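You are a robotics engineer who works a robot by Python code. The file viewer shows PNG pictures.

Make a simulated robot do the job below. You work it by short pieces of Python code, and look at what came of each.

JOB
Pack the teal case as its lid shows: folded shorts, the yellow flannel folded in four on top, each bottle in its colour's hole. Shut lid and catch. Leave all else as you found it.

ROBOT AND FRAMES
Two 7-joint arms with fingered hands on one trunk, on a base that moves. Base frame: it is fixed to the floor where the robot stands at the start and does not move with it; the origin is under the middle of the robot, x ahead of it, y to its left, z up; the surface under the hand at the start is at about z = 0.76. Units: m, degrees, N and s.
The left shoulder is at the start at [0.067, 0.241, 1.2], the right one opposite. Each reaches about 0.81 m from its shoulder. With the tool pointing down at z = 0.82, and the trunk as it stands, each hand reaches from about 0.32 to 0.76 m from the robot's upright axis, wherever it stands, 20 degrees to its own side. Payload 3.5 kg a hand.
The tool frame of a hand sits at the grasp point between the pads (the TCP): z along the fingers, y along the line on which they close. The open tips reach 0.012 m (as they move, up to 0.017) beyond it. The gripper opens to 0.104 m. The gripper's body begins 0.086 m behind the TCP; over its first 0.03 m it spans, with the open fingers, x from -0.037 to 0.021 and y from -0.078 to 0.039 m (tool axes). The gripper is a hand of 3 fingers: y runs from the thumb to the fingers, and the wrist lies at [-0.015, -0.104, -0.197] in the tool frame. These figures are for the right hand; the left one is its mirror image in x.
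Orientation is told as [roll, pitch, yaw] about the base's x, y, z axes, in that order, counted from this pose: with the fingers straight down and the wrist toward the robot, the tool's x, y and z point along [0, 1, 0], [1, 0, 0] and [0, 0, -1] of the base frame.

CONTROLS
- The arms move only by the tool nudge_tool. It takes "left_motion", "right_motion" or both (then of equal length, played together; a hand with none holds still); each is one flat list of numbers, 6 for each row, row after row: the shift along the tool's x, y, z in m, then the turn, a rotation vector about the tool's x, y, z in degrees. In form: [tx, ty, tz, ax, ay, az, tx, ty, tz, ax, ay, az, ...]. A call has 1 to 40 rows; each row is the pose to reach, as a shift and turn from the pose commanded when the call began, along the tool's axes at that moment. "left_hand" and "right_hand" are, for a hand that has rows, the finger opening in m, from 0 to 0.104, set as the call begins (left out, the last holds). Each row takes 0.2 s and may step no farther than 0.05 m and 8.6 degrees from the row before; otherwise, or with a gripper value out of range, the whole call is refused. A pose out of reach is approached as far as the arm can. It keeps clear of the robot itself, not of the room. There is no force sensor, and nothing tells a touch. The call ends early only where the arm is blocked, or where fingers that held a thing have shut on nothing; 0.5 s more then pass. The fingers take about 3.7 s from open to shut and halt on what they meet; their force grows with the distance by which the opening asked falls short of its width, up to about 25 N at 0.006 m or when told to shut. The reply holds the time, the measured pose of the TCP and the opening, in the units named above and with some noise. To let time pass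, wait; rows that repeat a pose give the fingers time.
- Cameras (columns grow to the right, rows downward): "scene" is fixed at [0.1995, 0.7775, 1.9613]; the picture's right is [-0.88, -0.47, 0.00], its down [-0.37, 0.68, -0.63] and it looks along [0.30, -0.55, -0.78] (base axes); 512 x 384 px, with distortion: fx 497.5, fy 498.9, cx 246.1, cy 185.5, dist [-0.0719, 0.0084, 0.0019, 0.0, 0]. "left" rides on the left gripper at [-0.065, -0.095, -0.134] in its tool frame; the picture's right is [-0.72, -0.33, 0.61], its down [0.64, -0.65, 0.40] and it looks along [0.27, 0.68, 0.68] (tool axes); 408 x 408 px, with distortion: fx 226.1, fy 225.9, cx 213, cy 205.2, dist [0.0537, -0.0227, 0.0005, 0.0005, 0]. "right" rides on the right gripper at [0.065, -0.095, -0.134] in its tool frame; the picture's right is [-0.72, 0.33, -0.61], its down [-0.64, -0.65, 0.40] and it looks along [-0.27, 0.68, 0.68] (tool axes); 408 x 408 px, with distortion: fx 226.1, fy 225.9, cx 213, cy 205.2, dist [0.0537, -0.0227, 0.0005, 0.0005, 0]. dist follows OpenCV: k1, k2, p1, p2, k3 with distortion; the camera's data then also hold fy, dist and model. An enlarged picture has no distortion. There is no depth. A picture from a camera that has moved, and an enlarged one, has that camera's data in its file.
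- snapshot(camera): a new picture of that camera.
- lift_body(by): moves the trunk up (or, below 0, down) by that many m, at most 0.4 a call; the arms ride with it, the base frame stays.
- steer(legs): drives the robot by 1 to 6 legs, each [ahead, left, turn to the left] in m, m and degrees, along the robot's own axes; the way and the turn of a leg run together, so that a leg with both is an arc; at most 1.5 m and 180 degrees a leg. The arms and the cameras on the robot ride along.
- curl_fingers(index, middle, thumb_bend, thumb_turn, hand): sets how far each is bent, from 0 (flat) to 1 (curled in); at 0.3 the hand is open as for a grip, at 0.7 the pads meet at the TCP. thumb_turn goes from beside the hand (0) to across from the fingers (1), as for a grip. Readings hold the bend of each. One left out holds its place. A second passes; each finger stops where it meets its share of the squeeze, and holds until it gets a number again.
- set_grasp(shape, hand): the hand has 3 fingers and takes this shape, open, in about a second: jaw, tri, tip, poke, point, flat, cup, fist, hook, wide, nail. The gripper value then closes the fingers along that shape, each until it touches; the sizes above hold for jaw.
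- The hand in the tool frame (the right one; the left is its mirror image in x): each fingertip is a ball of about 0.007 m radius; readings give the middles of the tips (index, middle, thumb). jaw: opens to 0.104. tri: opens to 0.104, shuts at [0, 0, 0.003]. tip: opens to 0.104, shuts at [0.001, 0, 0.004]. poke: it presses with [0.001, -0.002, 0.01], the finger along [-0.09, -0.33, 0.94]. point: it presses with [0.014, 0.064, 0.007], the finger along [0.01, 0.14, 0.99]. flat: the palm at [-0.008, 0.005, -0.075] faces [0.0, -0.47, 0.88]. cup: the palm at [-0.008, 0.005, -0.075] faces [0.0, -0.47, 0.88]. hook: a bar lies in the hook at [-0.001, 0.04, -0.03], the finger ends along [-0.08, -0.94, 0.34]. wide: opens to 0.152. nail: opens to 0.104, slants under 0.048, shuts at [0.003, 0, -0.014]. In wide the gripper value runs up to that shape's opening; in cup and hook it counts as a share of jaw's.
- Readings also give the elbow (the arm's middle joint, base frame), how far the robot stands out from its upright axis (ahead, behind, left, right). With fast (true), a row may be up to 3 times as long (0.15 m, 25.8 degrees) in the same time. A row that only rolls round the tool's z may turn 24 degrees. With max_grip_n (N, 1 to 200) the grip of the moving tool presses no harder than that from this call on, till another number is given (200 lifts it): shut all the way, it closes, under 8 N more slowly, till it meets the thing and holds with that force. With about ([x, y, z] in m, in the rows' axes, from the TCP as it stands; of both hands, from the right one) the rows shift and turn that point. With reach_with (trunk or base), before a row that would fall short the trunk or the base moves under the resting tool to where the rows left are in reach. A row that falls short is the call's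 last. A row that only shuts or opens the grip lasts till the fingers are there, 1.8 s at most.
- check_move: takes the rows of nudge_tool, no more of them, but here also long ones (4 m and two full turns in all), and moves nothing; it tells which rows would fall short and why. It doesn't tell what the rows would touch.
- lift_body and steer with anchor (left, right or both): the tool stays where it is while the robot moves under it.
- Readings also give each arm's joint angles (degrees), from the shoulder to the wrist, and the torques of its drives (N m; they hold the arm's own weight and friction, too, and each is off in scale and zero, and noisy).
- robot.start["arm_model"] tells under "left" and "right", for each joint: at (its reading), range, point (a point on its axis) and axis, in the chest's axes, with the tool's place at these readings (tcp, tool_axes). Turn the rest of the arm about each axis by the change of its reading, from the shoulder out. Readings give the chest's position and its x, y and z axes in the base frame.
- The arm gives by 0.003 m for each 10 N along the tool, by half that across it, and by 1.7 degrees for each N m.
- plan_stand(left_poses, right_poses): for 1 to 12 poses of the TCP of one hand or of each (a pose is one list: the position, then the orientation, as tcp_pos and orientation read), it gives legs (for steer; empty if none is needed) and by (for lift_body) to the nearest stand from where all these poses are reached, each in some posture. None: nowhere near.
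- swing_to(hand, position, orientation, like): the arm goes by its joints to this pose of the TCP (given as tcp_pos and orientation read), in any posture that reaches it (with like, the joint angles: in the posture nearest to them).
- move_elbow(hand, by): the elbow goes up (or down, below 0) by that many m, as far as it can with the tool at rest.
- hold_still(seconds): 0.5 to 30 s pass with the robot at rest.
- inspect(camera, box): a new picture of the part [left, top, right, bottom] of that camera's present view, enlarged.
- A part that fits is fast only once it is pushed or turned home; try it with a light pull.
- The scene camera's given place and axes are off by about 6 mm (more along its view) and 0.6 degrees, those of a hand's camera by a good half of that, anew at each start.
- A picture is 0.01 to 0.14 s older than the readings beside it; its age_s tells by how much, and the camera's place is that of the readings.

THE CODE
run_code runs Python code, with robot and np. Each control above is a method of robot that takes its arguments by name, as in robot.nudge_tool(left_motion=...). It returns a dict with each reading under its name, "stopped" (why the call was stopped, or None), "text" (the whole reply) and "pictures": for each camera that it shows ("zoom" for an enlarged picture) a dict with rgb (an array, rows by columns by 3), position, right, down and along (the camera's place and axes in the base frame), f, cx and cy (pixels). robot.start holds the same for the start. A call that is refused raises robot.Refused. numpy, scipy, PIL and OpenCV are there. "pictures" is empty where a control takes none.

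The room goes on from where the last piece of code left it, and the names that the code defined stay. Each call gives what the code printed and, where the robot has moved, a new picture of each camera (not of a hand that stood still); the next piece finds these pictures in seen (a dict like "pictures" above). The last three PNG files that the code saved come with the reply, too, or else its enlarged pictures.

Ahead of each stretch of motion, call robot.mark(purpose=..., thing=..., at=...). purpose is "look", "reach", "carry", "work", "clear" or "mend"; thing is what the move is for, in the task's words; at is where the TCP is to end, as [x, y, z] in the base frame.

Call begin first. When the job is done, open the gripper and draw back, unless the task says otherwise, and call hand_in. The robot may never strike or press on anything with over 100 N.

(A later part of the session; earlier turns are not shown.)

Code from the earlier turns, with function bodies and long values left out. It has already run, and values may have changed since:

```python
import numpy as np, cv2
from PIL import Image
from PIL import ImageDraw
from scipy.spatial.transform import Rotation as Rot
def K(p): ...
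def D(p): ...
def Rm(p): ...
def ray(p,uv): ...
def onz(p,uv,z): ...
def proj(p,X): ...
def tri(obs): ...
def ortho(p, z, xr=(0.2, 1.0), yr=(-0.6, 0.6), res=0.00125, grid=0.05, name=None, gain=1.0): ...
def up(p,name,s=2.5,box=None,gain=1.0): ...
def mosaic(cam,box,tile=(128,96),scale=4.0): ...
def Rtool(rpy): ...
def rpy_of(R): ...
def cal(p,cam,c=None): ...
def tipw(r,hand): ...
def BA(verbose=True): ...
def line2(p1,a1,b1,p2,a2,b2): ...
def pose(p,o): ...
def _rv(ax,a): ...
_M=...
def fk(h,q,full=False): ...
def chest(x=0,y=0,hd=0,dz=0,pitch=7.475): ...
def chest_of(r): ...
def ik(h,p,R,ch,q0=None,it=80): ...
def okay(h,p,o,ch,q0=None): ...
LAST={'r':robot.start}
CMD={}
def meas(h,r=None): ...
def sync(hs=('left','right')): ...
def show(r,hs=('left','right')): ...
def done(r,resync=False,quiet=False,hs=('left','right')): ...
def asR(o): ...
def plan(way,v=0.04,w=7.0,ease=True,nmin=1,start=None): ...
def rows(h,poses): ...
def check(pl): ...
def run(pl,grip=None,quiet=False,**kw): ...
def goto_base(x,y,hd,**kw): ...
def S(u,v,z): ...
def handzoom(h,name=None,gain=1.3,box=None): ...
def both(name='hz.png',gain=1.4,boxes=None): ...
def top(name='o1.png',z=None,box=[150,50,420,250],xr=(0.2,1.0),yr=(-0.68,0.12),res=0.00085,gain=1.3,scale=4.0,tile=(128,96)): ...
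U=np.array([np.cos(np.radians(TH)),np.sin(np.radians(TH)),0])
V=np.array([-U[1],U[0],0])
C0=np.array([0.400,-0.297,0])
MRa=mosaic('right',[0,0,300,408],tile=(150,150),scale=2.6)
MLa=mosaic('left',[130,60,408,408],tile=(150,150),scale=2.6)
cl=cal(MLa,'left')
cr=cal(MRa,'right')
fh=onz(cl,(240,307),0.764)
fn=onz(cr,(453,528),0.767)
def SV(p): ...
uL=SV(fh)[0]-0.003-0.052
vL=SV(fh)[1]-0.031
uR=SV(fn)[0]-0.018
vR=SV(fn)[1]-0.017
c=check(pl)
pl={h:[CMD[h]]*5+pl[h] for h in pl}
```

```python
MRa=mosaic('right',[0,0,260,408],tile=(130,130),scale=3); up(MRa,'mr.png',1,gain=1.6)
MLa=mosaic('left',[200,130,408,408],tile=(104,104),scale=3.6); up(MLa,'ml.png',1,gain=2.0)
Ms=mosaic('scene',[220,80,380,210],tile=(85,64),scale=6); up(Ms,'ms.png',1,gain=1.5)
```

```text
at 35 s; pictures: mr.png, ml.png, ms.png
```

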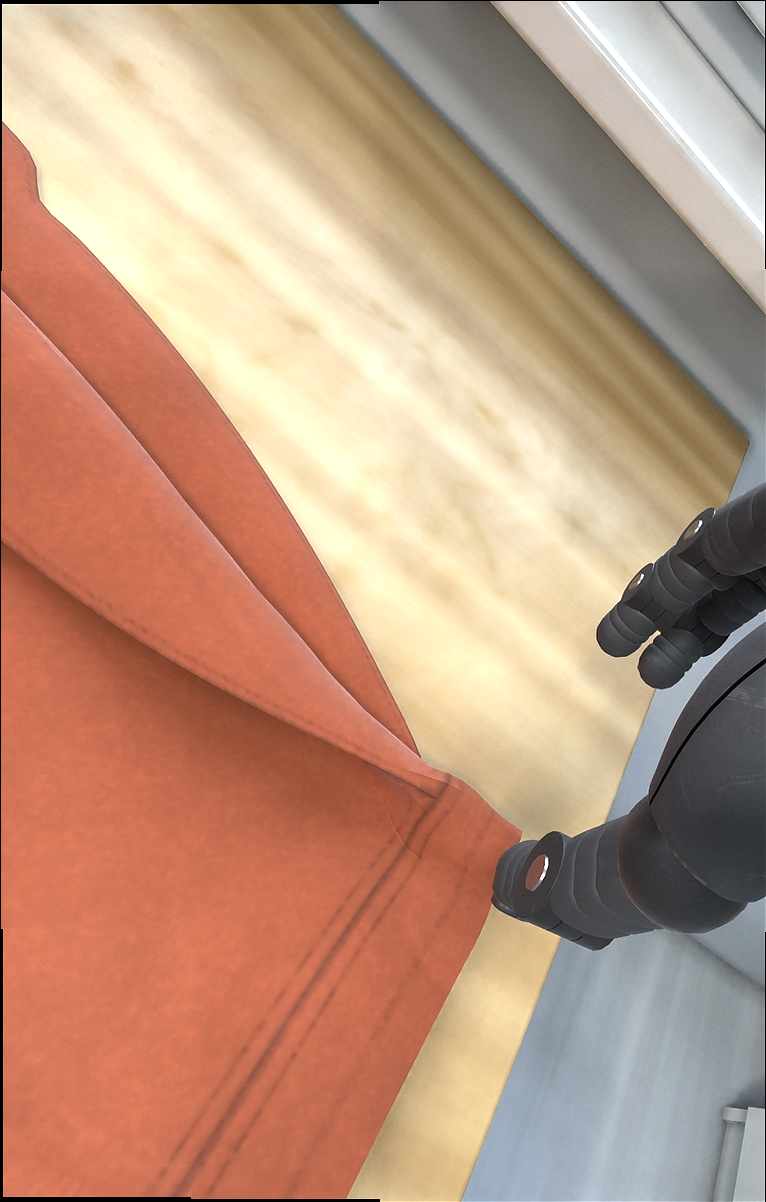

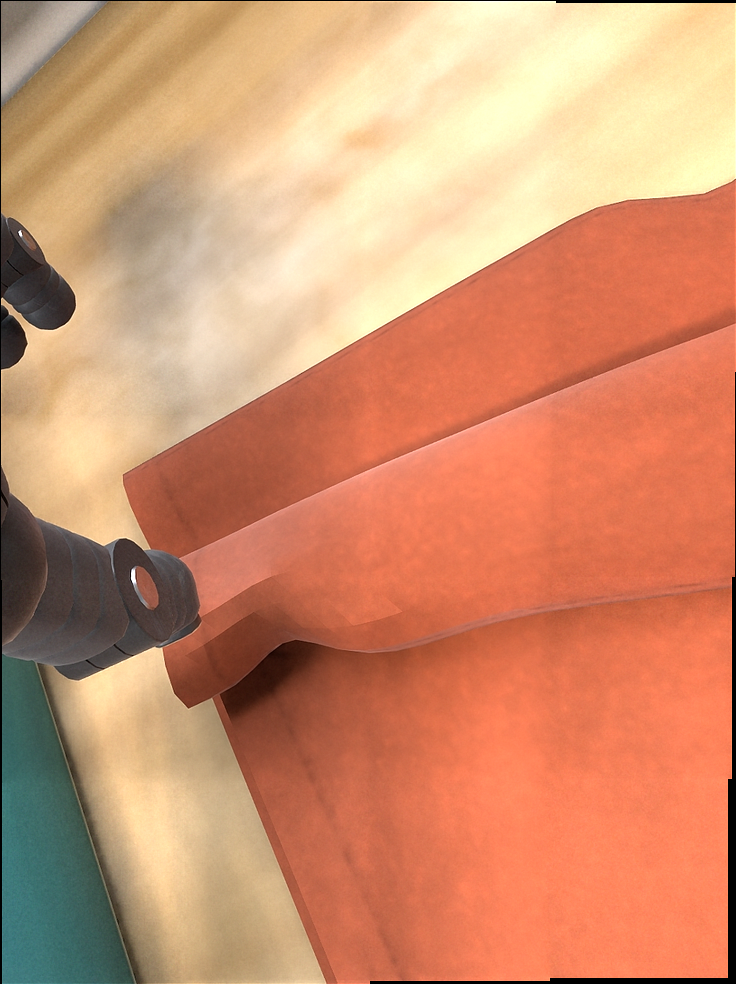

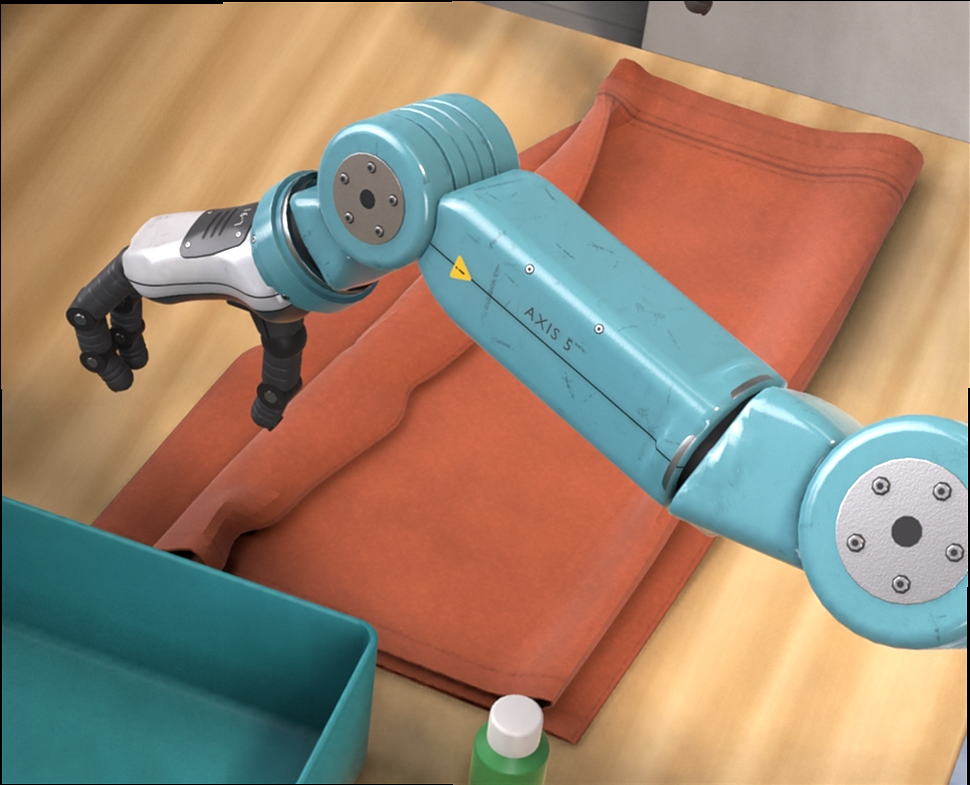

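```python
cl=cal(MLa,'left'); cr=cal(MRa,'right'); cs=cal(Ms,'scene')
print('dent',tri([(cl,(297,641)),(cs,(240,535))]),'corner',tri([(cl,(189,708)),(cs,(222,566))]))
print('edge L',line2(cs,(275,520),(390,432),cl,(380,652),(735,588)))
print('edge R',line2(cs,(585,190),(600,140),cr,(150,645),(400,780)))
print('edge R2',line2(cs,(430,378),(465,347),cr,(0,540),(100,612)))
print('waist notch',tri([(cr,(447,790)),(cs,(612,98))]))
for z in (0.775,0.785): print(z,[onz(cs,uv,z)[:2] for uv in [(275,520),(390,432),(430,378),(585,190)]],[onz(cl,uv,z)[:2] for uv in [(380,652),(550,605),(735,588)]],[onz(cr,uv,z)[:2] for uv in [(0,540),(150,645),(400,780)]])
```

```text
dent (array([ 0.637 , -0.1414,  0.7769]), array([0.0004, 0.0004])) corner (array([ 0.6319, -0.1099,  0.7879]), array([0., 0.]))
edge L [array([ 0.6253, -0.1581,  0.7785]), array([ 0.6012, -0.2487,  0.772 ])]
edge R [array([ 0.5775, -0.4566,  0.7886]), array([ 0.588 , -0.5053,  0.7836])]
edge R2 [array([ 0.7233, -0.6284,  0.4022]), array([ 0.6616, -0.5216,  0.5608])]
waist notch (array([ 0.5981, -0.5445,  0.7829]), array([0.0018, 0.0018]))
0.775 [array([ 0.6266, -0.1608]), array([ 0.6001, -0.2461]), array([ 0.598 , -0.2926]), array([ 0.5819, -0.471 ])] [array([ 0.6256, -0.1593]), array([ 0.6178, -0.1997]), array([ 0.6054, -0.2319])] [array([ 0.5789, -0.3989]), array([ 0.581 , -0.4458]), array([ 0.596, -0.531])]
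0.785 [array([ 0.623 , -0.1529]), array([ 0.5968, -0.2375]), array([ 0.5946, -0.2836]), array([ 0.5787, -0.4605])] [array([ 0.6232, -0.1619]), array([ 0.6157, -0.2005]), array([ 0.6038, -0.2312])] [array([ 0.5753, -0.4029]), array([ 0.5774, -0.4477]), array([ 0.5917, -0.5293])]
at 35 s; pictures: none, as the robot has not moved
```

```python
def tcp_for(tip,o,off): return np.array(tip,float)-Rtool(o)@np.array(off)
o=(0,-24,3); th=(0,-0.0585,0.002)
Lw=[(0.600,-0.168,0.815),(0.592,-0.175,0.778),(0.65,-0.173,0.7785),(0.70,-0.171,0.786),(0.70,-0.175,0.83)]
Rw=[(0.545,-0.45,0.82),(0.545,-0.42,0.780),(0.61,-0.418,0.780),(0.66,-0.416,0.787),(0.66,-0.416,0.83)]
p1=plan({'left':[(tcp_for(Lw[0],(0,-18,3),th),(0,-18,3)),(tcp_for(Lw[1],o,th),o)],'right':[(tcp_for(Rw[0],(0,-18,3),th),(0,-18,3)),(tcp_for(Rw[1],o,th),o)]},v=0.025,w=4)
st={h:p1[h][-1] for h in p1}
p2=plan({'left':[(tcp_for(x,o,th),o) for x in Lw[2:]],'right':[(tcp_for(x,o,th),o) for x in Rw[2:]]},v=0.018,start=st)
pl={h:p1[h]+p2[h] for h in p1}
c=check(pl)
if 'short' not in c['text']:
    robot.mark(purpose='mend',thing='shorts',at=[float(x) for x in pl['left'][-1][0]])
    r=run(pl,grip={'left':0.1,'right':0.1})
    Ms=mosaic('scene',[210,70,390,215],tile=(85,64),scale=5); up(Ms,'ms.png',1,gain=1.5)
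```

```text
19 rows: left hand would fall short: row 14, 15, 16, 17, 18, 19 (row 14: the arm is stretched; short by 0.004 m and 0.0 degrees; the last pose is in reach with the trunk moved by -0.1 m; with reach_with the robot looks for a place from which the rows are in reach)
left fingertips at the last pose, as now bent (base frame): [[0.788, -0.176, 0.867], [0.787, -0.159, 0.867], [0.719, -0.174, 0.838]]
right fingertips at the last pose, as now bent (base frame): [[0.747, -0.405, 0.868], [0.749, -0.422, 0.868], [0.679, -0.415, 0.838]]
at 35 s; pictures: scene
```

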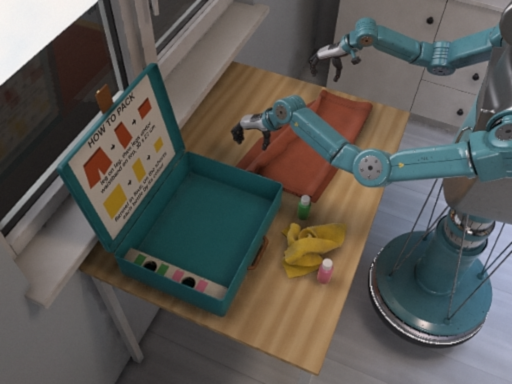

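```python
robot.mark(purpose='mend',thing='shorts',at=[float(x) for x in pl['left'][-1][0]])
r=done(robot.lift_body(by=-0.1,anchor='both'),resync=True); print(r['chest axes'],r['stands out'],r['trunk travel left (down, up)'])
p1=plan({'left':[(tcp_for(Lw[0],(0,-18,3),th),(0,-18,3)),(tcp_for(Lw[1],o,th),o)],'right':[(tcp_for(Rw[0],(0,-18,3),th),(0,-18,3)),(tcp_for(Rw[1],o,th),o)]},v=0.025,w=4)
st={h:p1[h][-1] for h in p1}
p2=plan({'left':[(tcp_for(x,o,th),o) for x in Lw[2:]],'right':[(tcp_for(x,o,th),o) for x in Rw[2:]]},v=0.018,start=st)
pl={h:p1[h]+p2[h] for h in p1}
c=check(pl)
if 'short' not in c['text']:
    r=run(pl,grip={'left':0.1,'right':0.1})
    Ms=mosaic('scene',[210,70,390,215],tile=(85,64),scale=5); up(Ms,'ms.png',1,gain=1.5)
```

```text
t 37.2 stopped None base [-0.0194, -0.3643, 4.0] chest [0.0592, -0.3574, 1.1037]
  left [0.6674, -0.1483, 0.8723] [-0.2, -2.2, 3.0] gap 0.0614 bend [0.47, 0.47, 0.46, 0.99] 
     tips [[-0.0061, 0.0377, 0.0039], [0.0108, 0.0369, 0.0044], [0.0001, -0.0378, 0.0038]] 
     q [72.4, 17.8, -40.8, 75.0, 27.5, -80.5, 31.0] tq [20.06, -0.1, 2.42, 4.32, -0.25, 0.4, -0.12] elb [0.319, -0.023, 0.969]
  right [0.5936, -0.5484, 0.8719] [-0.1, -0.3, 3.2] gap 0.0602 bend [0.47, 0.47, 0.47, 1.0] 
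     tips [[0.0055, 0.0369, 0.0037], [-0.011, 0.0382, 0.0037], [-0.0006, -0.038, 0.0034]] 
     q [52.6, 23.8, -21.1, 106.0, 22.7, -99.0, 26.2] tq [15.82, 2.45, 4.44, 1.97, -0.46, 0.6, 0.06] elb [0.303, -0.693, 0.901]
[[0.9721, 0.0709, -0.2235], [-0.0727, 0.9974, 0.0], [0.2229, 0.0163, 0.9747]] [0.77, 0.24, 0.39, 0.42] [-0.197, 0.557]
19 rows: every row is in reach
left fingertips at the last pose, as now bent (base frame): [[0.788, -0.176, 0.865], [0.787, -0.159, 0.865], [0.719, -0.174, 0.835]]
right fingertips at the last pose, as now bent (base frame): [[0.748, -0.406, 0.865], [0.75, -0.423, 0.865], [0.679, -0.415, 0.836]]
t 41.4 stopped None base [-0.0193, -0.3643, 4.0] chest [0.0602, -0.3573, 1.102]
  left [0.7524, -0.1721, 0.8533] [0.3, -23.7, 3.0] gap 0.0975 bend [0.31, 0.32, 0.33, 0.97] 
     tips [[-0.0057, 0.0568, 0.0029], [0.0114, 0.0555, 0.0037], [-0.0006, -0.0582, 0.0024]] 
     q [70.8, 11.7, -45.5, 61.6, 8.6, -50.8, 40.2] tq [21.15, 0.35, 2.39, 5.2, -0.34, 0.44, -0.07] elb [0.323, -0.056, 0.955]
  right [0.7132, -0.4135, 0.854] [0.4, -23.7, 2.7] gap 0.0975 bend [0.33, 0.32, 0.33, 0.97] 
     tips [[0.0056, 0.0542, 0.0039], [-0.0111, 0.0571, 0.0042], [0.0002, -0.0577, 0.0013]] 
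     q [60.0, 9.1, -38.8, 80.1, -2.7, -64.4, 41.8] tq [19.85, -0.56, 4.5, 3.12, -0.69, 0.45, 0.09] elb [0.334, -0.608, 0.909]
   err left [-0.2  0.1 -2.3]
   err right [ 0.6 -0.3 -1.6]
at 41 s; pictures: scene, right, left, ms.png
```

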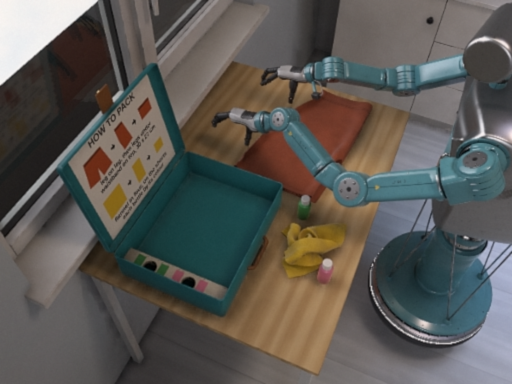

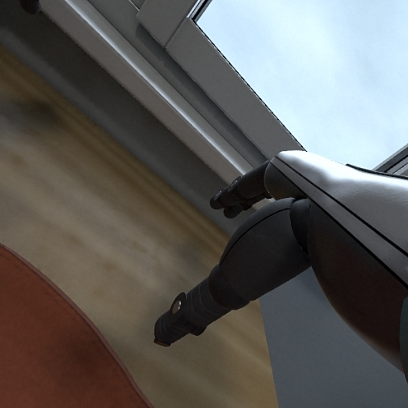

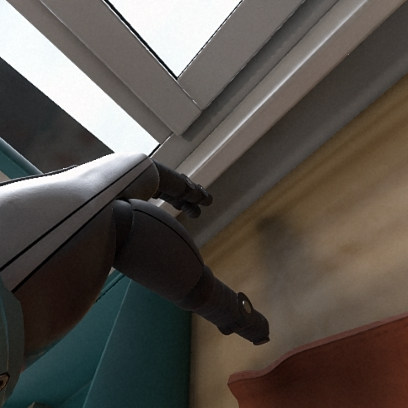

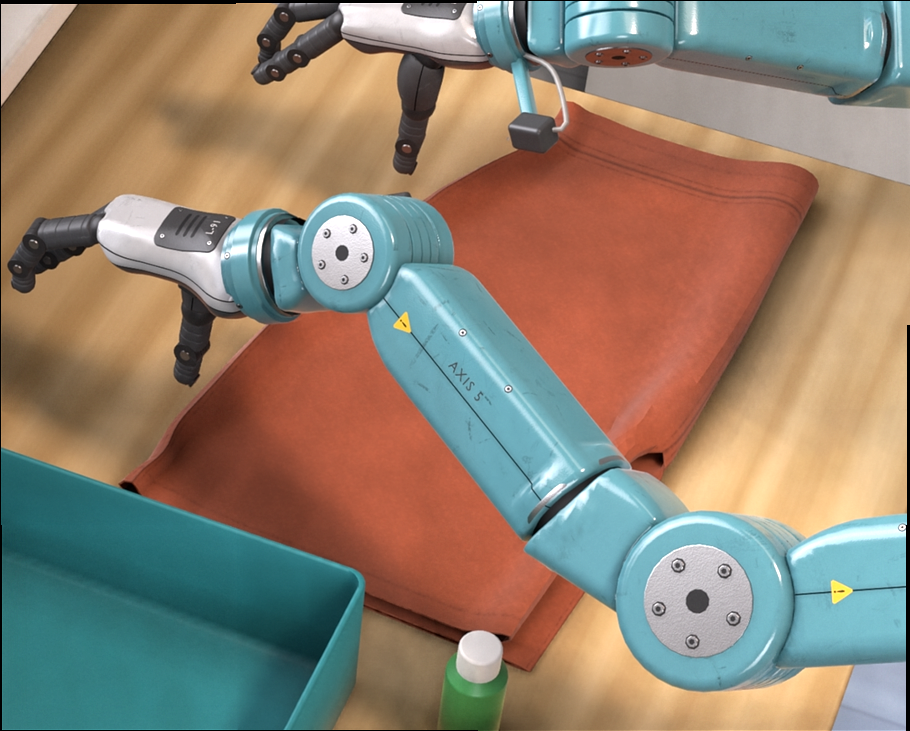

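```python
def chest(x=0,y=0,hd=0,dz=0):
    pitch=max(0,7.475-54*dz)
    Rz=Rot.from_euler('z',hd,degrees=True).as_matrix(); Rp=Rot.from_euler('y',pitch,degrees=True).as_matrix()
    return np.array([x,y,1.2026+dz])+Rz@np.array([0.36*np.sin(np.radians(pitch)),0,0]),Rz@Rp
def margin(h,q):
    rg=_M[h]['rg']; return min((q-rg[:,0]).min(),(rg[:,1]-q).min())
def test(h,poses,ch,q0=None):
    out=[]; q=q0
    for p,o in poses:
        q,ep,er,pts=ik(h,p,asR(o),ch,q)
        out.append(f"{'ok' if ep<0.002 and er<1 else 'NO'}(el{q[3]:.0f} m{margin(h,q):.0f} ez{pts[3][2]:.2f})")
    return ' '.join(out)
def ori(yaw,pitch=0,roll=0,wx=0,wy=0):
    """hand yaw, pitch and roll in its own yawed frame, then world turns about x and y"""
    return Rot.from_euler('xy',[wx,wy],degrees=True).as_matrix()@Rtool((roll,pitch,yaw))
for st_ in [(0.04,-0.22,-30),(0.04,-0.3,-25),(0.03,-0.36,-15),(0.03,-0.40,-20)]:
  for dz in (-0.1,):
    ch=chest(*st_,dz); ch2=chest(st_[0],st_[1]+0.25,st_[2],dz)
    print(st_,dz)
    print('  L',test('left',[((0.59,-0.555,0.775),ori(-65)),((0.59,-0.47,0.96),ori(-65))],ch),'|',test('left',[((0.59,-0.22,0.96),ori(-65)),((0.59,-0.13,0.80),ori(-65,wx=-30))],ch2))
    print('  R',test('right',[((0.435,-0.56,0.775),ori(30)),((0.435,-0.47,0.96),ori(30))],ch),'|',test('right',[((0.435,-0.22,0.96),ori(30)),((0.435,-0.13,0.80),ori(30,wx=-30))],ch2))
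print(ori(0,wx=-30)[:,2])
M=top(z=0.77)
```

```text
(0.04, -0.22, -30) -0.1
  L ok(el66 m20 ez0.91) ok(el93 m12 ez0.96) | ok(el93 m12 ez0.96) ok(el109 m35 ez0.82)
  R ok(el106 m35 ez0.87) ok(el116 m9 ez0.94) | ok(el116 m5 ez0.93) ok(el109 m9 ez0.90)
(0.04, -0.3, -25) -0.1
  L ok(el80 m25 ez0.89) ok(el101 m8 ez0.95) | ok(el101 m8 ez0.95) ok(el110 m34 ez0.82)
  R ok(el117 m27 ez0.86) ok(el123 m2 ez0.93) | ok(el123 m4 ez0.94) ok(el104 m6 ez0.92)
(0.03, -0.36, -15) -0.1
  L ok(el76 m21 ez0.90) ok(el95 m11 ez0.96) | ok(el95 m11 ez0.96) ok(el101 m41 ez0.83)
  R ok(el126 m18 ez0.85) ok(el128 m2 ez0.95) | ok(el128 m4 ez0.95) ok(el101 m4 ez0.94)
(0.03, -0.4, -20) -0.1
  L ok(el91 m33 ez0.87) ok(el107 m7 ez0.94) | ok(el107 m6 ez0.94) ok(el106 m38 ez0.82)
  R ok(el121 m23 ez0.84) ok(el120 m2 ez0.95) | ok(el120 m6 ez0.96) ok(el89 m2 ez0.97)
[ 0.    -0.5   -0.866]
at 41 s; pictures: o1.png
```

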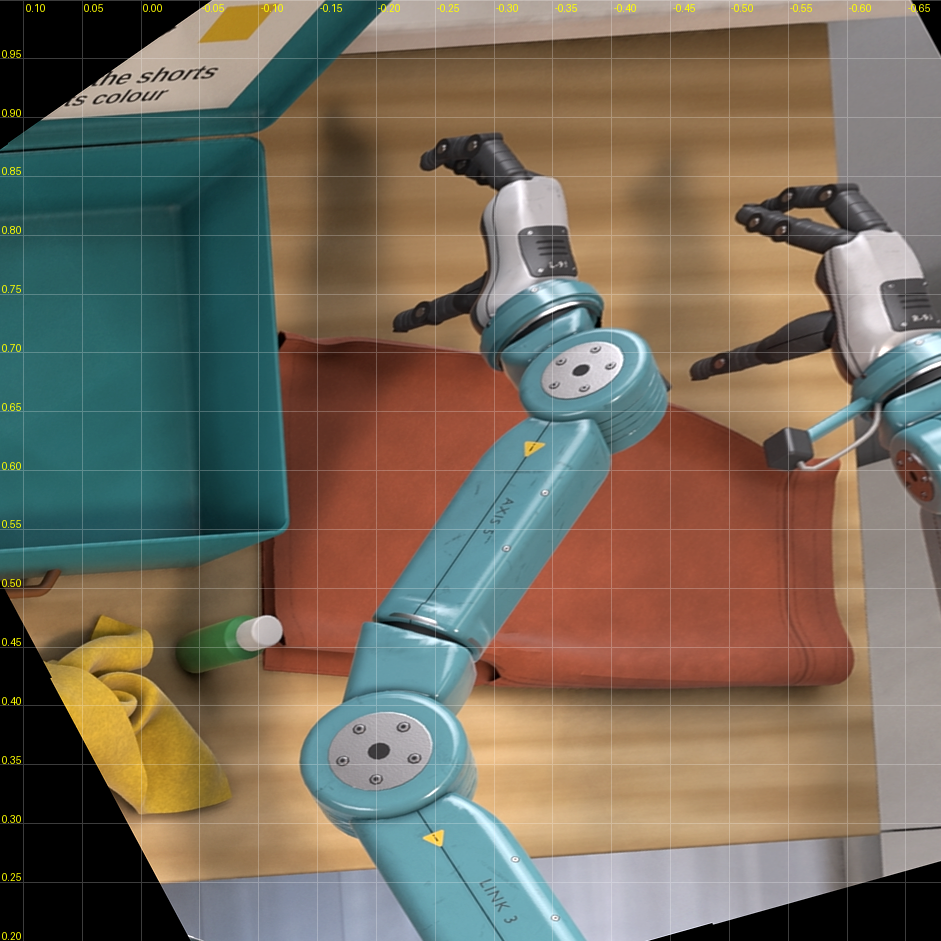

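```python
Mb=cal(mosaic('scene',[360,100,512,350],scale=3.5),'scene')
I=Image.fromarray(np.clip(Mb['rgb']*1.4,0,255).astype(np.uint8)); d=ImageDraw.Draw(I)
bx,by,bh=LAST['r']['robot x, y, heading']
for z,rad,col in ((0.74,0.15,'red'),(0.74,0.2,'yellow'),(0.1,0.24,'blue')):
    a=np.linspace(0,2*np.pi,60); uv=proj(Mb,np.stack([bx+rad*np.cos(a),by+rad*np.sin(a),0*a+z],1)); d.line([tuple(x) for x in uv],fill=col)
I.save('mb.png')
def seq(h,items,q0=None):
    out=[]; q=q0; Pts=[]
    for p,o,ch in items:
        q,ep,er,pts=ik(h,p,asR(o),ch,q); Pts.append((pts,np.array(p),asR(o)))
        out.append(f"{'ok' if ep<0.002 and er<1 else 'NO'}(el{q[3]:.0f} m{margin(h,q):.0f} ez{pts[3][2]:.2f})")
    return ' '.join(out),Pts
def spheres(h,pts,p,R):
    sx=1 if h=='right' else -1
    L=[(pts[3]+(pts[5]-pts[3])*t,0.048) for t in np.linspace(0,1,7)]+[(pts[1]+(pts[3]-pts[1])*t,0.05) for t in np.linspace(0.3,1,5)]
    for loc,rad in (((0,0,-0.005),0.015),((0,0.025,-0.045),0.024),((0,-0.03,-0.045),0.018),((-0.008,0.012,-0.095),0.03),((-0.005,-0.05,-0.095),0.025),((-0.01,-0.03,-0.125),0.033),((-0.015,-0.065,-0.16),0.038),((0.065,-0.1,-0.14),0.02),((0.03,-0.085,-0.15),0.012)):
        L.append((p+R@np.array([sx*loc[0],loc[1],loc[2]]),rad))
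    return np.array([c for c,r in L]),np.array([r for c,r in L])
def gap(a,b):
    ca,ra=spheres('left',*a); cb,rb=spheres('right',*b)
    return (np.linalg.norm(ca[:,None]-cb[None],axis=2)-ra[:,None]-rb[None]).min()
def pair(L,R,chs,qL=None,qR=None):
    a,Pa=seq('left',[(p,o,c) for (p,o),c in zip(L,chs)],qL); b,Pb=seq('right',[(p,o,c) for (p,o),c in zip(R,chs)],qR)
    print('  L',a); print('  R',b); print('  gap',np.round([gap(x,y) for x,y in zip(Pa,Pb)],3))
    return Pa,Pb
for b1,b2 in [((0.02,-0.45,0),(0.02,-0.17,0)),((0.02,-0.40,-10),(0.02,-0.15,-10)),((0.03,-0.36,-20),(0.03,-0.1,-20)),((-0.02,-0.42,-10),(-0.02,-0.17,-10))]:
  for dz in (-0.1,-0.04):
    c1=chest(*b1,dz); c2=chest(*b2,dz); print(b1,b2,dz)
    pair([((0.592,-0.565,0.775),ori(-60)),((0.592,-0.56,0.96),ori(-75)),((0.592,-0.31,0.96),ori(-75)),((0.592,-0.22,0.82),ori(-100,wx=-15))],
         [((0.437,-0.568,0.775),ori(45)),((0.437,-0.56,0.96),ori(60)),((0.437,-0.31,0.96),ori(60)),((0.437,-0.22,0.82),ori(85,wx=-15))],[c1,c1,c2,c2])
print('second grasp')
for b in [(0.03,-0.15,-35),(0.04,-0.1,-45),(0.04,-0.2,-35),(0.04,-0.25,-30),(0.04,-0.17,-45)]:
    c1=chest(*b,-0.1); print(b)
    pair([((0.64,-0.43,0.775),ori(-95)),((0.64,-0.38,1.0),ori(-95,-10))],[((0.455,-0.43,0.775),ori(-75)),((0.455,-0.38,1.0),ori(-75,-10))],[c1,c1])
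```

```text
(0.02, -0.45, 0) (0.02, -0.17, 0) -0.1
  L ok(el65 m13 ez0.92) ok(el63 m10 ez1.02) ok(el56 m6 ez1.03) ok(el57 m20 ez0.94)
  R ok(el133 m11 ez0.85) ok(el133 m5 ez0.93) ok(el133 m5 ez0.93) ok(el116 m12 ez0.89)
  gap [0.029 0.051 0.051 0.094]
(0.02, -0.45, 0) (0.02, -0.17, 0) -0.04
  L ok(el48 m10 ez0.98) ok(el56 m11 ez1.06) ok(el48 m6 ez1.08) ok(el34 m16 ez1.02)
  R ok(el122 m22 ez0.91) ok(el130 m14 ez0.98) ok(el130 m14 ez0.98) ok(el107 m23 ez0.95)
  gap [0.029 0.051 0.051 0.094]
(0.02, -0.4, -10) (0.02, -0.15, -10) -0.1
  L ok(el72 m19 ez0.90) ok(el71 m16 ez1.00) ok(el71 m16 ez1.00) ok(el74 m29 ez0.90)
  R ok(el124 m20 ez0.86) ok(el123 m9 ez0.94) ok(el123 m9 ez0.94) ok(el106 m15 ez0.91)
  gap [0.029 0.051 0.051 0.094]
(0.02, -0.4, -10) (0.02, -0.15, -10) -0.04
  L ok(el57 m16 ez0.97) ok(el65 m17 ez1.04) ok(el65 m17 ez1.04) ok(el58 m30 ez0.97)
  R ok(el113 m31 ez0.92) ok(el120 m21 ez0.98) ok(el120 m21 ez0.98) ok(el98 m25 ez0.96)
  gap [0.029 0.051 0.051 0.094]
(0.03, -0.36, -20) (0.03, -0.1, -20) -0.1
  L ok(el82 m25 ez0.88) ok(el82 m17 ez0.98) ok(el80 m18 ez0.98) ok(el86 m31 ez0.88)
  R ok(el116 m28 ez0.86) ok(el114 m10 ez0.95) ok(el114 m10 ez0.95) ok(el100 m15 ez0.92)
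  gap [0.029 0.051 0.051 0.094]
(0.03, -0.36, -20) (0.03, -0.1, -20) -0.04
  L ok(el69 m24 ez0.94) ok(el77 m25 ez1.02) ok(el75 m23 ez1.02) ok(el73 m37 ez0.94)
  R ok(el105 m39 ez0.92) ok(el111 m21 ez0.99) ok(el110 m21 ez0.99) ok(el92 m25 ez0.97)
  gap [0.029 0.051 0.051 0.094]
(-0.02, -0.42, -10) (-0.02, -0.17, -10) -0.1
  L ok(el63 m19 ez0.92) ok(el61 m18 ez1.02) ok(el61 m18 ez1.02) ok(el60 m28 ez0.93)
  R ok(el115 m29 ez0.86) ok(el113 m10 ez0.95) ok(el113 m10 ez0.95) ok(el94 m17 ez0.92)
  gap [0.029 0.051 0.051 0.094]
(-0.02, -0.42, -10) (-0.02, -0.17, -10) -0.04
  L ok(el44 m16 ez0.99) ok(el53 m18 ez1.07) ok(el53 m18 ez1.07) ok(el38 m27 ez1.01)
  R ok(el104 m40 ez0.92) ok(el110 m21 ez0.99) ok(el110 m21 ez0.99) ok(el85 m27 ez0.98)
  gap [0.029 0.051 0.051 0.094]
second grasp
(0.03, -0.15, -35)
  L ok(el57 m34 ez0.93) ok(el79 m18 ez0.99)
  R ok(el86 m2 ez0.86) NO(el109 m2 ez0.88)
  gap [0.052 0.06 ]
(0.04, -0.1, -45)
  L ok(el65 m39 ez0.92) ok(el86 m17 ez0.98)
  R ok(el77 m2 ez0.88) NO(el97 m2 ez0.92)
  gap [0.052 0.06 ]
(0.04, -0.2, -35)
  L ok(el73 m35 ez0.91) ok(el89 m14 ez0.98)
  R NO(el88 m2 ez0.85) NO(el113 m2 ez0.86)
  gap [0.052 0.06 ]
(0.04, -0.25, -30)
  L ok(el75 m33 ez0.90) ok(el89 m13 ez0.98)
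  R NO(el92 m2 ez0.84) NO(el116 m2 ez0.85)
  gap [0.052 0.06 ]
(0.04, -0.17, -45)
  L ok(el81 m34 ez0.90) ok(el96 m13 ez0.97)
  R ok(el75 m2 ez0.90) NO(el83 m2 ez1.19)
  gap [0.052 0.06 ]
at 41 s; pictures: mb.png
```

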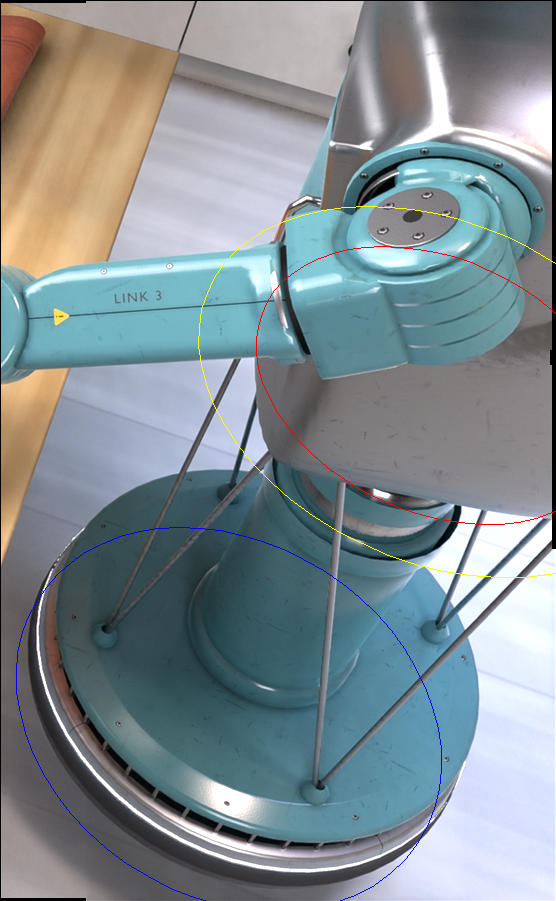

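```python
def sim(pl,ch=None,step=2):
    ch=ch or chest_of(LAST['r']); n=len(next(iter(pl.values()))); res={}
    for h in ('left','right'):
        q=np.array(LAST['r'][h+'_joint angles']); res[h]=[]
        for i in range(n):
            p,R=pl[h][i] if h in pl else CMD[h]
            q,ep,er,pts=ik(h,p,R,ch,q); res[h].append((pts,np.array(p),R))
    g=[gap(a,b) for a,b in zip(res['left'],res['right'])]
    print('min gap %.3f at %d'%(min(g),int(np.argmin(g))),'elbow z min',{h:round(min(x[0][3][2] for x in res[h]),3) for h in res})
    return res
robot.mark(purpose='reach',thing='shorts',at=[0.592,-0.565,0.775])
r=goto_base(0.005,-0.405,-12)
pl=plan({'left':[((0.68,-0.49,0.87),ori(-35,-10)),((0.59,-0.555,0.825),ori(-60))],'right':[((0.53,-0.64,0.87),ori(15,-10)),((0.435,-0.572,0.83),ori(45))]},v=0.035)
sim(pl); c=check(pl)
if 'short' not in c['text']:
    r=run(pl,grip={'left':0.056,'right':0.056})
    MRa=mosaic('right',[60,120,300,360],tile=(100,100),scale=4); up(MRa,'mr.png',1,gain=1.5)
    MLa=mosaic('left',[130,130,370,370],tile=(100,100),scale=4); up(MLa,'ml.png',1,gain=1.7)
```

```text
t 43.1 stopped None base [0.0022, -0.4067, -12.1] chest [0.0828, -0.4204, 1.1021]
  left [0.7996, -0.4336, 0.8531] [0.3, -23.7, -13.1] gap 0.0975 bend [0.31, 0.32, 0.33, 0.97] 
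     tips [[-0.0057, 0.0568, 0.0029], [0.0114, 0.0555, 0.0037], [-0.0006, -0.0582, 0.0024]] 
     q [70.9, 11.6, -45.5, 61.3, 8.5, -50.7, 40.2] tq [21.4, -0.17, 2.18, 5.62, -0.31, 0.42, -0.06] elb [0.418, -0.204, 0.955]
  right [0.6952, -0.6544, 0.854] [0.2, -23.8, -13.2] gap 0.0975 bend [0.33, 0.32, 0.33, 0.97] 
     tips [[0.0056, 0.0542, 0.0039], [-0.0111, 0.0571, 0.0042], [0.0002, -0.0577, 0.0013]] 
     q [60.0, 9.0, -38.9, 80.1, -2.9, -64.4, 41.8] tq [18.82, 0.23, 4.67, 3.11, -0.66, 0.59, 0.1] elb [0.276, -0.737, 0.909]
min gap 0.036 at 10 elbow z min {'left': np.float64(0.952), 'right': np.float64(0.894)}
11 rows: every row is in reach
left fingertips at the last pose, as now bent (base frame): [[0.613, -0.608, 0.822], [0.628, -0.598, 0.821], [0.561, -0.505, 0.823]]
right fingertips at the last pose, as now bent (base frame): [[0.469, -0.53, 0.826], [0.483, -0.54, 0.826], [0.394, -0.613, 0.828]]
t 45.8 stopped None base [0.0022, -0.4068, -12.1] chest [0.0831, -0.4205, 1.1018]
  left [0.59, -0.5553, 0.8247] [0.1, 0.1, -60.1] gap 0.0555 bend [0.49, 0.49, 0.49, 1.0] 
     tips [[-0.0058, 0.0353, 0.004], [0.0106, 0.0352, 0.0041], [0.0005, -0.0365, 0.0037]] 
     q [70.6, 7.9, -53.3, 78.0, 47.1, -72.1, 3.9] tq [18.98, -1.73, 3.06, 4.69, 0.01, 0.38, -0.07] elb [0.414, -0.225, 0.95]
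  right [0.4344, -0.5719, 0.8301] [-0.2, 0.0, 45.0] gap 0.0549 bend [0.49, 0.49, 0.49, 1.0] 
     tips [[0.0055, 0.0353, 0.004], [-0.0112, 0.0348, 0.0043], [0.0002, -0.0366, 0.0027]] 
     q [50.7, 31.8, -42.8, 123.5, 52.6, -83.8, 5.8] tq [12.91, 1.88, 6.31, 1.91, -0.3, 0.54, 0.12] elb [0.199, -0.836, 0.899]
   err left [-0.  -0.3 -0.3]
   err right [-0.6  0.1  0.1]
at 46 s; pictures: scene, right, left, mr.png, ml.png
```

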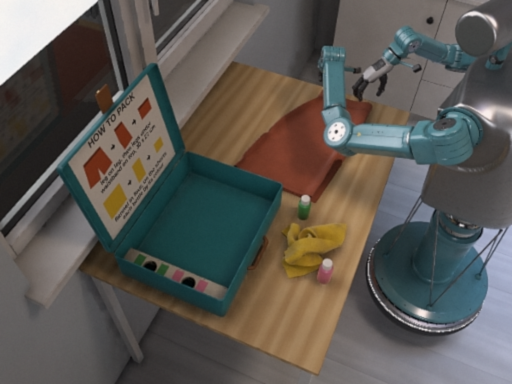

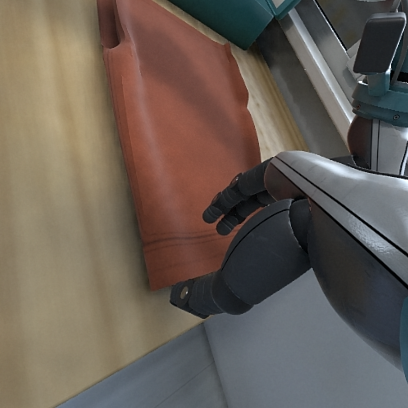

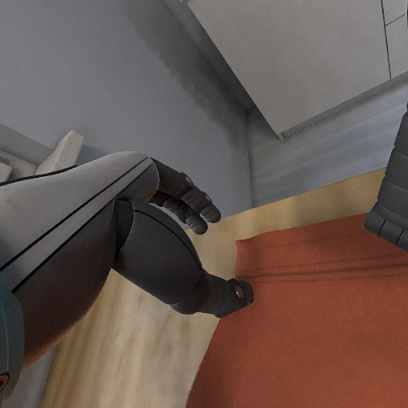

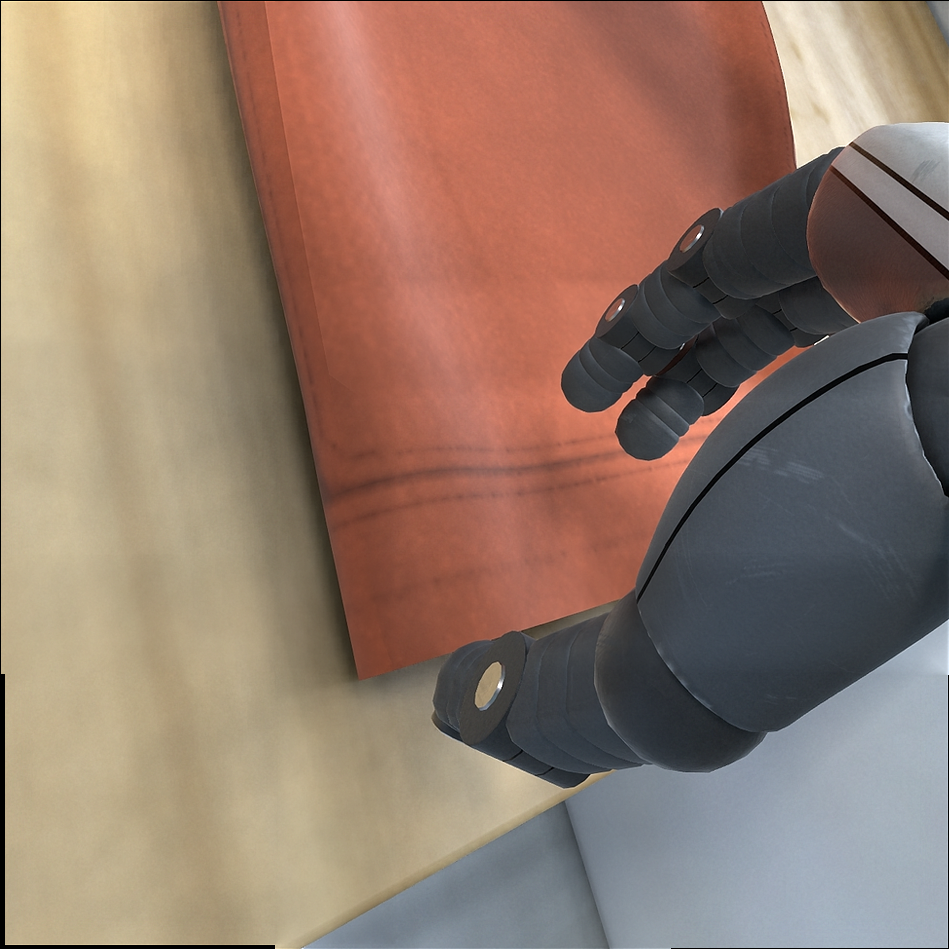

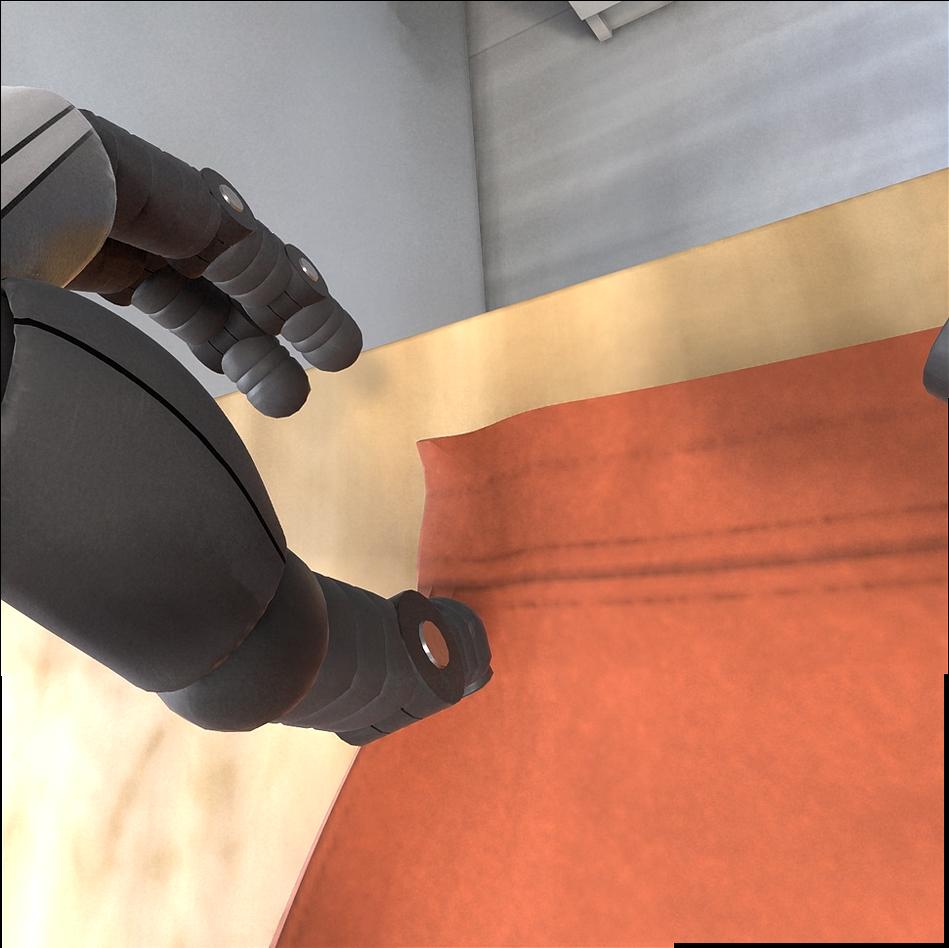

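```python
cl=cal(MLa,'left'); cr=cal(MRa,'right'); cs=cal(Ms,'scene')
print('far corner',tri([(cl,(417,441)),(cs,(578,103))]))
print('near corner',tri([(cr,(358,680)),(cs,(818,182))]))
for z in (0.765,0.775,0.785): print(z,'far',onz(cl,(417,441),z)[:2],'notch',onz(cl,(418,590),z)[:2],'top edge',onz(cl,(700,378),z)[:2],'| near',onz(cr,(358,680),z)[:2],'seam',onz(cr,(326,497),z)[:2],'top edge',onz(cr,(600,606),z)[:2])
print('table edge',onz(cl,(480,315),0.76),onz(cl,(940,170),0.76),onz(cr,(290,940),0.76),onz(cr,(600,772),0.76))
print('fold edge',line2(cs,(812,205),(700,420),cr,(350,640),(225,30)))
```

```text
far corner (array([ 0.5965, -0.5718,  0.7915]), array([0.0021, 0.0021]))
near corner (array([ 0.4171, -0.5892,  0.7743]), array([0.0028, 0.0028]))
0.765 far [ 0.6165 -0.5837] notch [ 0.6147 -0.5448] top edge [ 0.5414 -0.5875] | near [ 0.4185 -0.5884] seam [ 0.4194 -0.5464] top edge [ 0.4917 -0.5872]
0.775 far [ 0.6098 -0.5796] notch [ 0.6082 -0.5427] top edge [ 0.5386 -0.5833] | near [ 0.4137 -0.5886] seam [ 0.4146 -0.5487] top edge [ 0.4833 -0.5875]
0.785 far [ 0.6032 -0.5756] notch [ 0.6016 -0.5407] top edge [ 0.5358 -0.579 ] | near [ 0.4089 -0.5888] seam [ 0.4098 -0.5511] top edge [ 0.4748 -0.5878]
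table edge [ 0.6    -0.6198  0.76  ] [ 0.4885 -0.6272  0.76  ] [ 0.3969 -0.6317  0.76  ] [ 0.4808 -0.6271  0.76  ]
fold edge [array([ 0.4168, -0.5735,  0.7683]), array([ 0.4129, -0.3415,  0.7717])]
at 46 s; pictures: none, as the robot has not moved
```

```python
def yv(yaw): return np.array([np.cos(np.radians(yaw)),np.sin(np.radians(yaw)),0])
yL,yR=-60,33
oL=ori(yL,5.5); oR=ori(yR,-5.5)
fL=np.array([0.607,-0.571,0.7665])+0.023*yv(yL)      # fingertips of the left hand
tR=np.array([0.415,-0.576,0.7665])-0.018*yv(yR)      # thumb tip of the right hand
sL=fL-oL@np.array([0.0025,0.0353,0.004]); sR=tR-oR@np.array([0,-0.0366,0.003])
print(sL,sR)
pl=plan({'left':[(sL+[0,0,0.02],oL),(sL,oL)],'right':[(sR+[0,0,0.02],oR),(sR,oR)]},v=0.014)
sim(pl); c=check(pl)
if 'short' not in c['text']:
    r=run(pl); print(tipw(r,'left'),tipw(r,'right')); both()
```

```text
[ 0.599  -0.5621  0.7739] [ 0.4302 -0.5661  0.773 ]
min gap 0.037 at 0 elbow z min {'left': np.float64(0.951), 'right': np.float64(0.865)}
6 rows: every row is in reach
left fingertips at the last pose, as now bent (base frame): [[0.611, -0.595, 0.766], [0.626, -0.587, 0.766], [0.581, -0.531, 0.774]]
right fingertips at the last pose, as now bent (base frame): [[0.457, -0.542, 0.772], [0.466, -0.556, 0.772], [0.4, -0.586, 0.767]]
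t 47.2 stopped None base [0.0022, -0.4068, -12.1] chest [0.0824, -0.4204, 1.1021]
  left [0.5985, -0.5626, 0.7744] [0.0, 5.2, -60.1] gap 0.0555 bend [0.49, 0.49, 0.49, 1.0] 
     tips [[-0.0058, 0.0353, 0.004], [0.0106, 0.0352, 0.0041], [0.0005, -0.0365, 0.0037]] 
     q [70.8, 2.5, -55.4, 63.9, 46.9, -68.5, -1.3] tq [18.55, -3.14, 2.2, 4.57, -0.05, 0.28, -0.09] elb [0.4079, -0.254, 0.95]
  right [0.4304, -0.5662, 0.7756] [-0.1, -5.7, 32.9] gap 0.0549 bend [0.49, 0.49, 0.49, 1.0] 
     tips [[0.0055, 0.0353, 0.004], [-0.0112, 0.0348, 0.0043], [0.0002, -0.0366, 0.0027]] 
     q [37.4, 32.8, -44.4, 126.2, 33.5, -73.1, 15.1] tq [9.36, 2.18, 3.52, 1.12, -0.21, -0.02, 0.06] elb [0.147, -0.83, 0.865]
   err left [-0.5 -0.5  0.5]
   err right [ 0.2 -0.1  2.6]
[[ 0.6108 -0.5957  0.7672]
 [ 0.625  -0.5874  0.7671]
 [ 0.5806 -0.5305  0.774 ]] [[ 0.4572 -0.5423  0.7751]
 [ 0.4659 -0.5566  0.7748]
 [ 0.3999 -0.5857  0.7693]]
at 47 s; pictures: scene, right, left, hz.png
```

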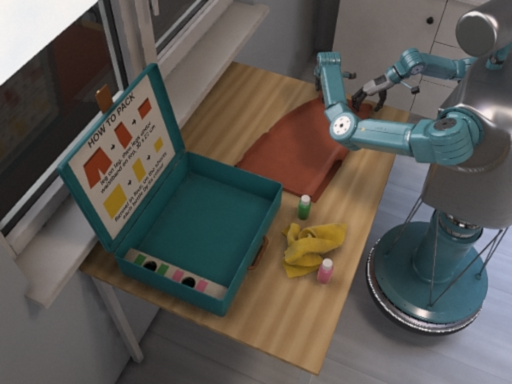

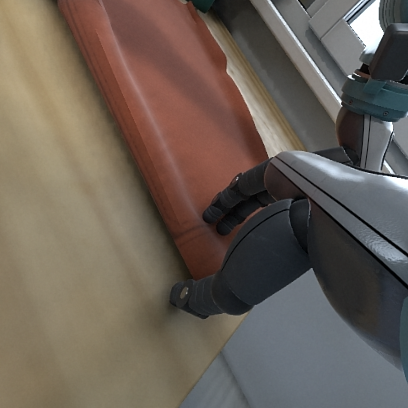

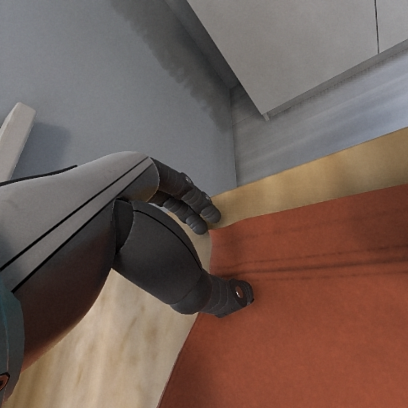

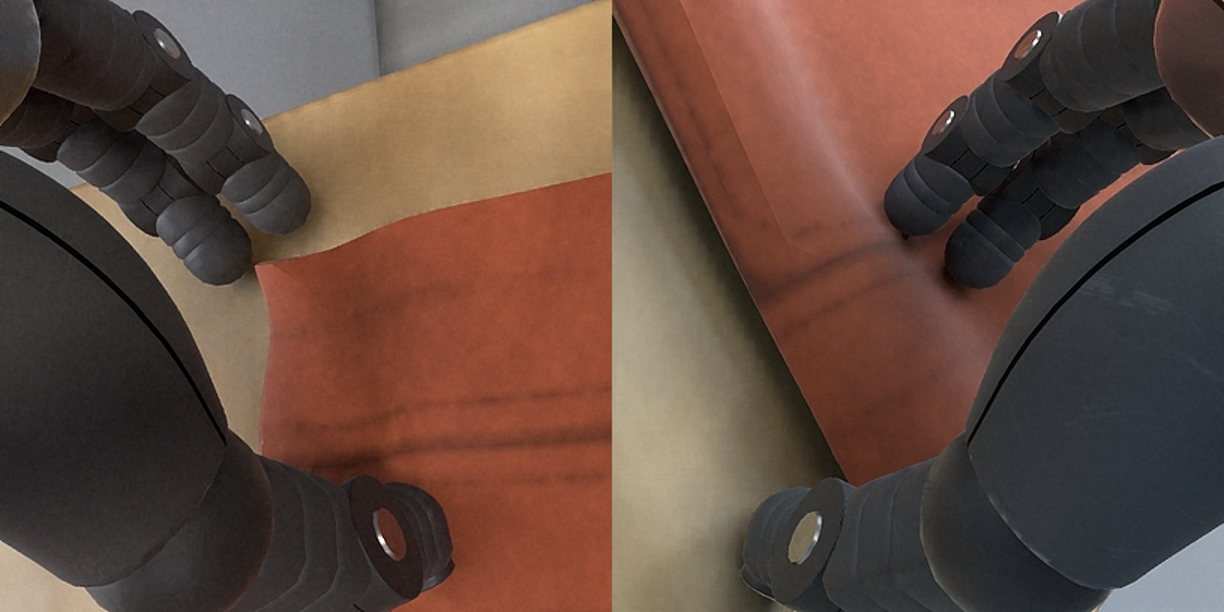

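```python
ts=[0.05,0.2,0.35,0.5,0.65,0.8,0.92,1,1,1,1,1]
pl={'left':[(np.array([*(sL-0.02*t*yv(yL))[:2],0.7739-0.0016*t]),oL) for t in ts],
    'right':[(np.array([*(sR+0.018*t*yv(yR))[:2],0.7748-0.0015*t]),oR) for t in ts]}
r=run(pl,grip={'left':0,'right':0}); print(tipw(r,'left'),tipw(r,'right')); both(gain=1.7)
b=robot.inspect(camera='scene',box=[310,70,395,134])['pictures']['zoom']; up(b,'b.png',1.8,gain=1.5)
```

```text
t 50.1 stopped None base [0.0022, -0.4068, -12.1] chest [0.0819, -0.4204, 1.1024]
  left [0.5882, -0.5455, 0.7747] [-0.1, 5.3, -60.1] gap 0.0 bend [0.69, 0.71, 0.69, 1.0] 
     tips [[-0.0052, 0.0044, 0.0045], [0.0114, 0.0021, 0.0037], [-0.0002, -0.0148, 0.0043]] 
     q [69.3, 6.8, -56.7, 71.0, 47.7, -69.9, 1.4] tq [16.94, 0.67, 2.15, 3.09, -0.44, 0.18, -0.16] elb [0.409, -0.231, 0.943]
  right [0.4454, -0.5565, 0.7767] [-0.2, -6.0, 32.9] gap 0.0 bend [0.66, 0.67, 0.7, 1.0] 
     tips [[0.007, 0.0097, 0.0052], [-0.0107, 0.0113, 0.0057], [-0.0003, -0.0068, 0.004]] 
     q [39.4, 30.0, -45.2, 123.0, 33.0, -73.2, 14.5] tq [8.44, 2.6, 3.11, 1.14, -0.01, -0.38, 0.04] elb [0.161, -0.819, 0.864]
   err left [-0.8 -0.7  2.4]
   err right [ 0.1 -0.2  3.4]
[[ 0.5857 -0.5515  0.7698]
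 [ 0.5989 -0.5413  0.7708]
 [ 0.5805 -0.5325  0.7718]] [[ 0.4502 -0.5451  0.7725]
 [ 0.4612 -0.5591  0.7722]
 [ 0.4402 -0.5602  0.772 ]]
at 50 s; pictures: scene, right, left, hz.png, b.png
```

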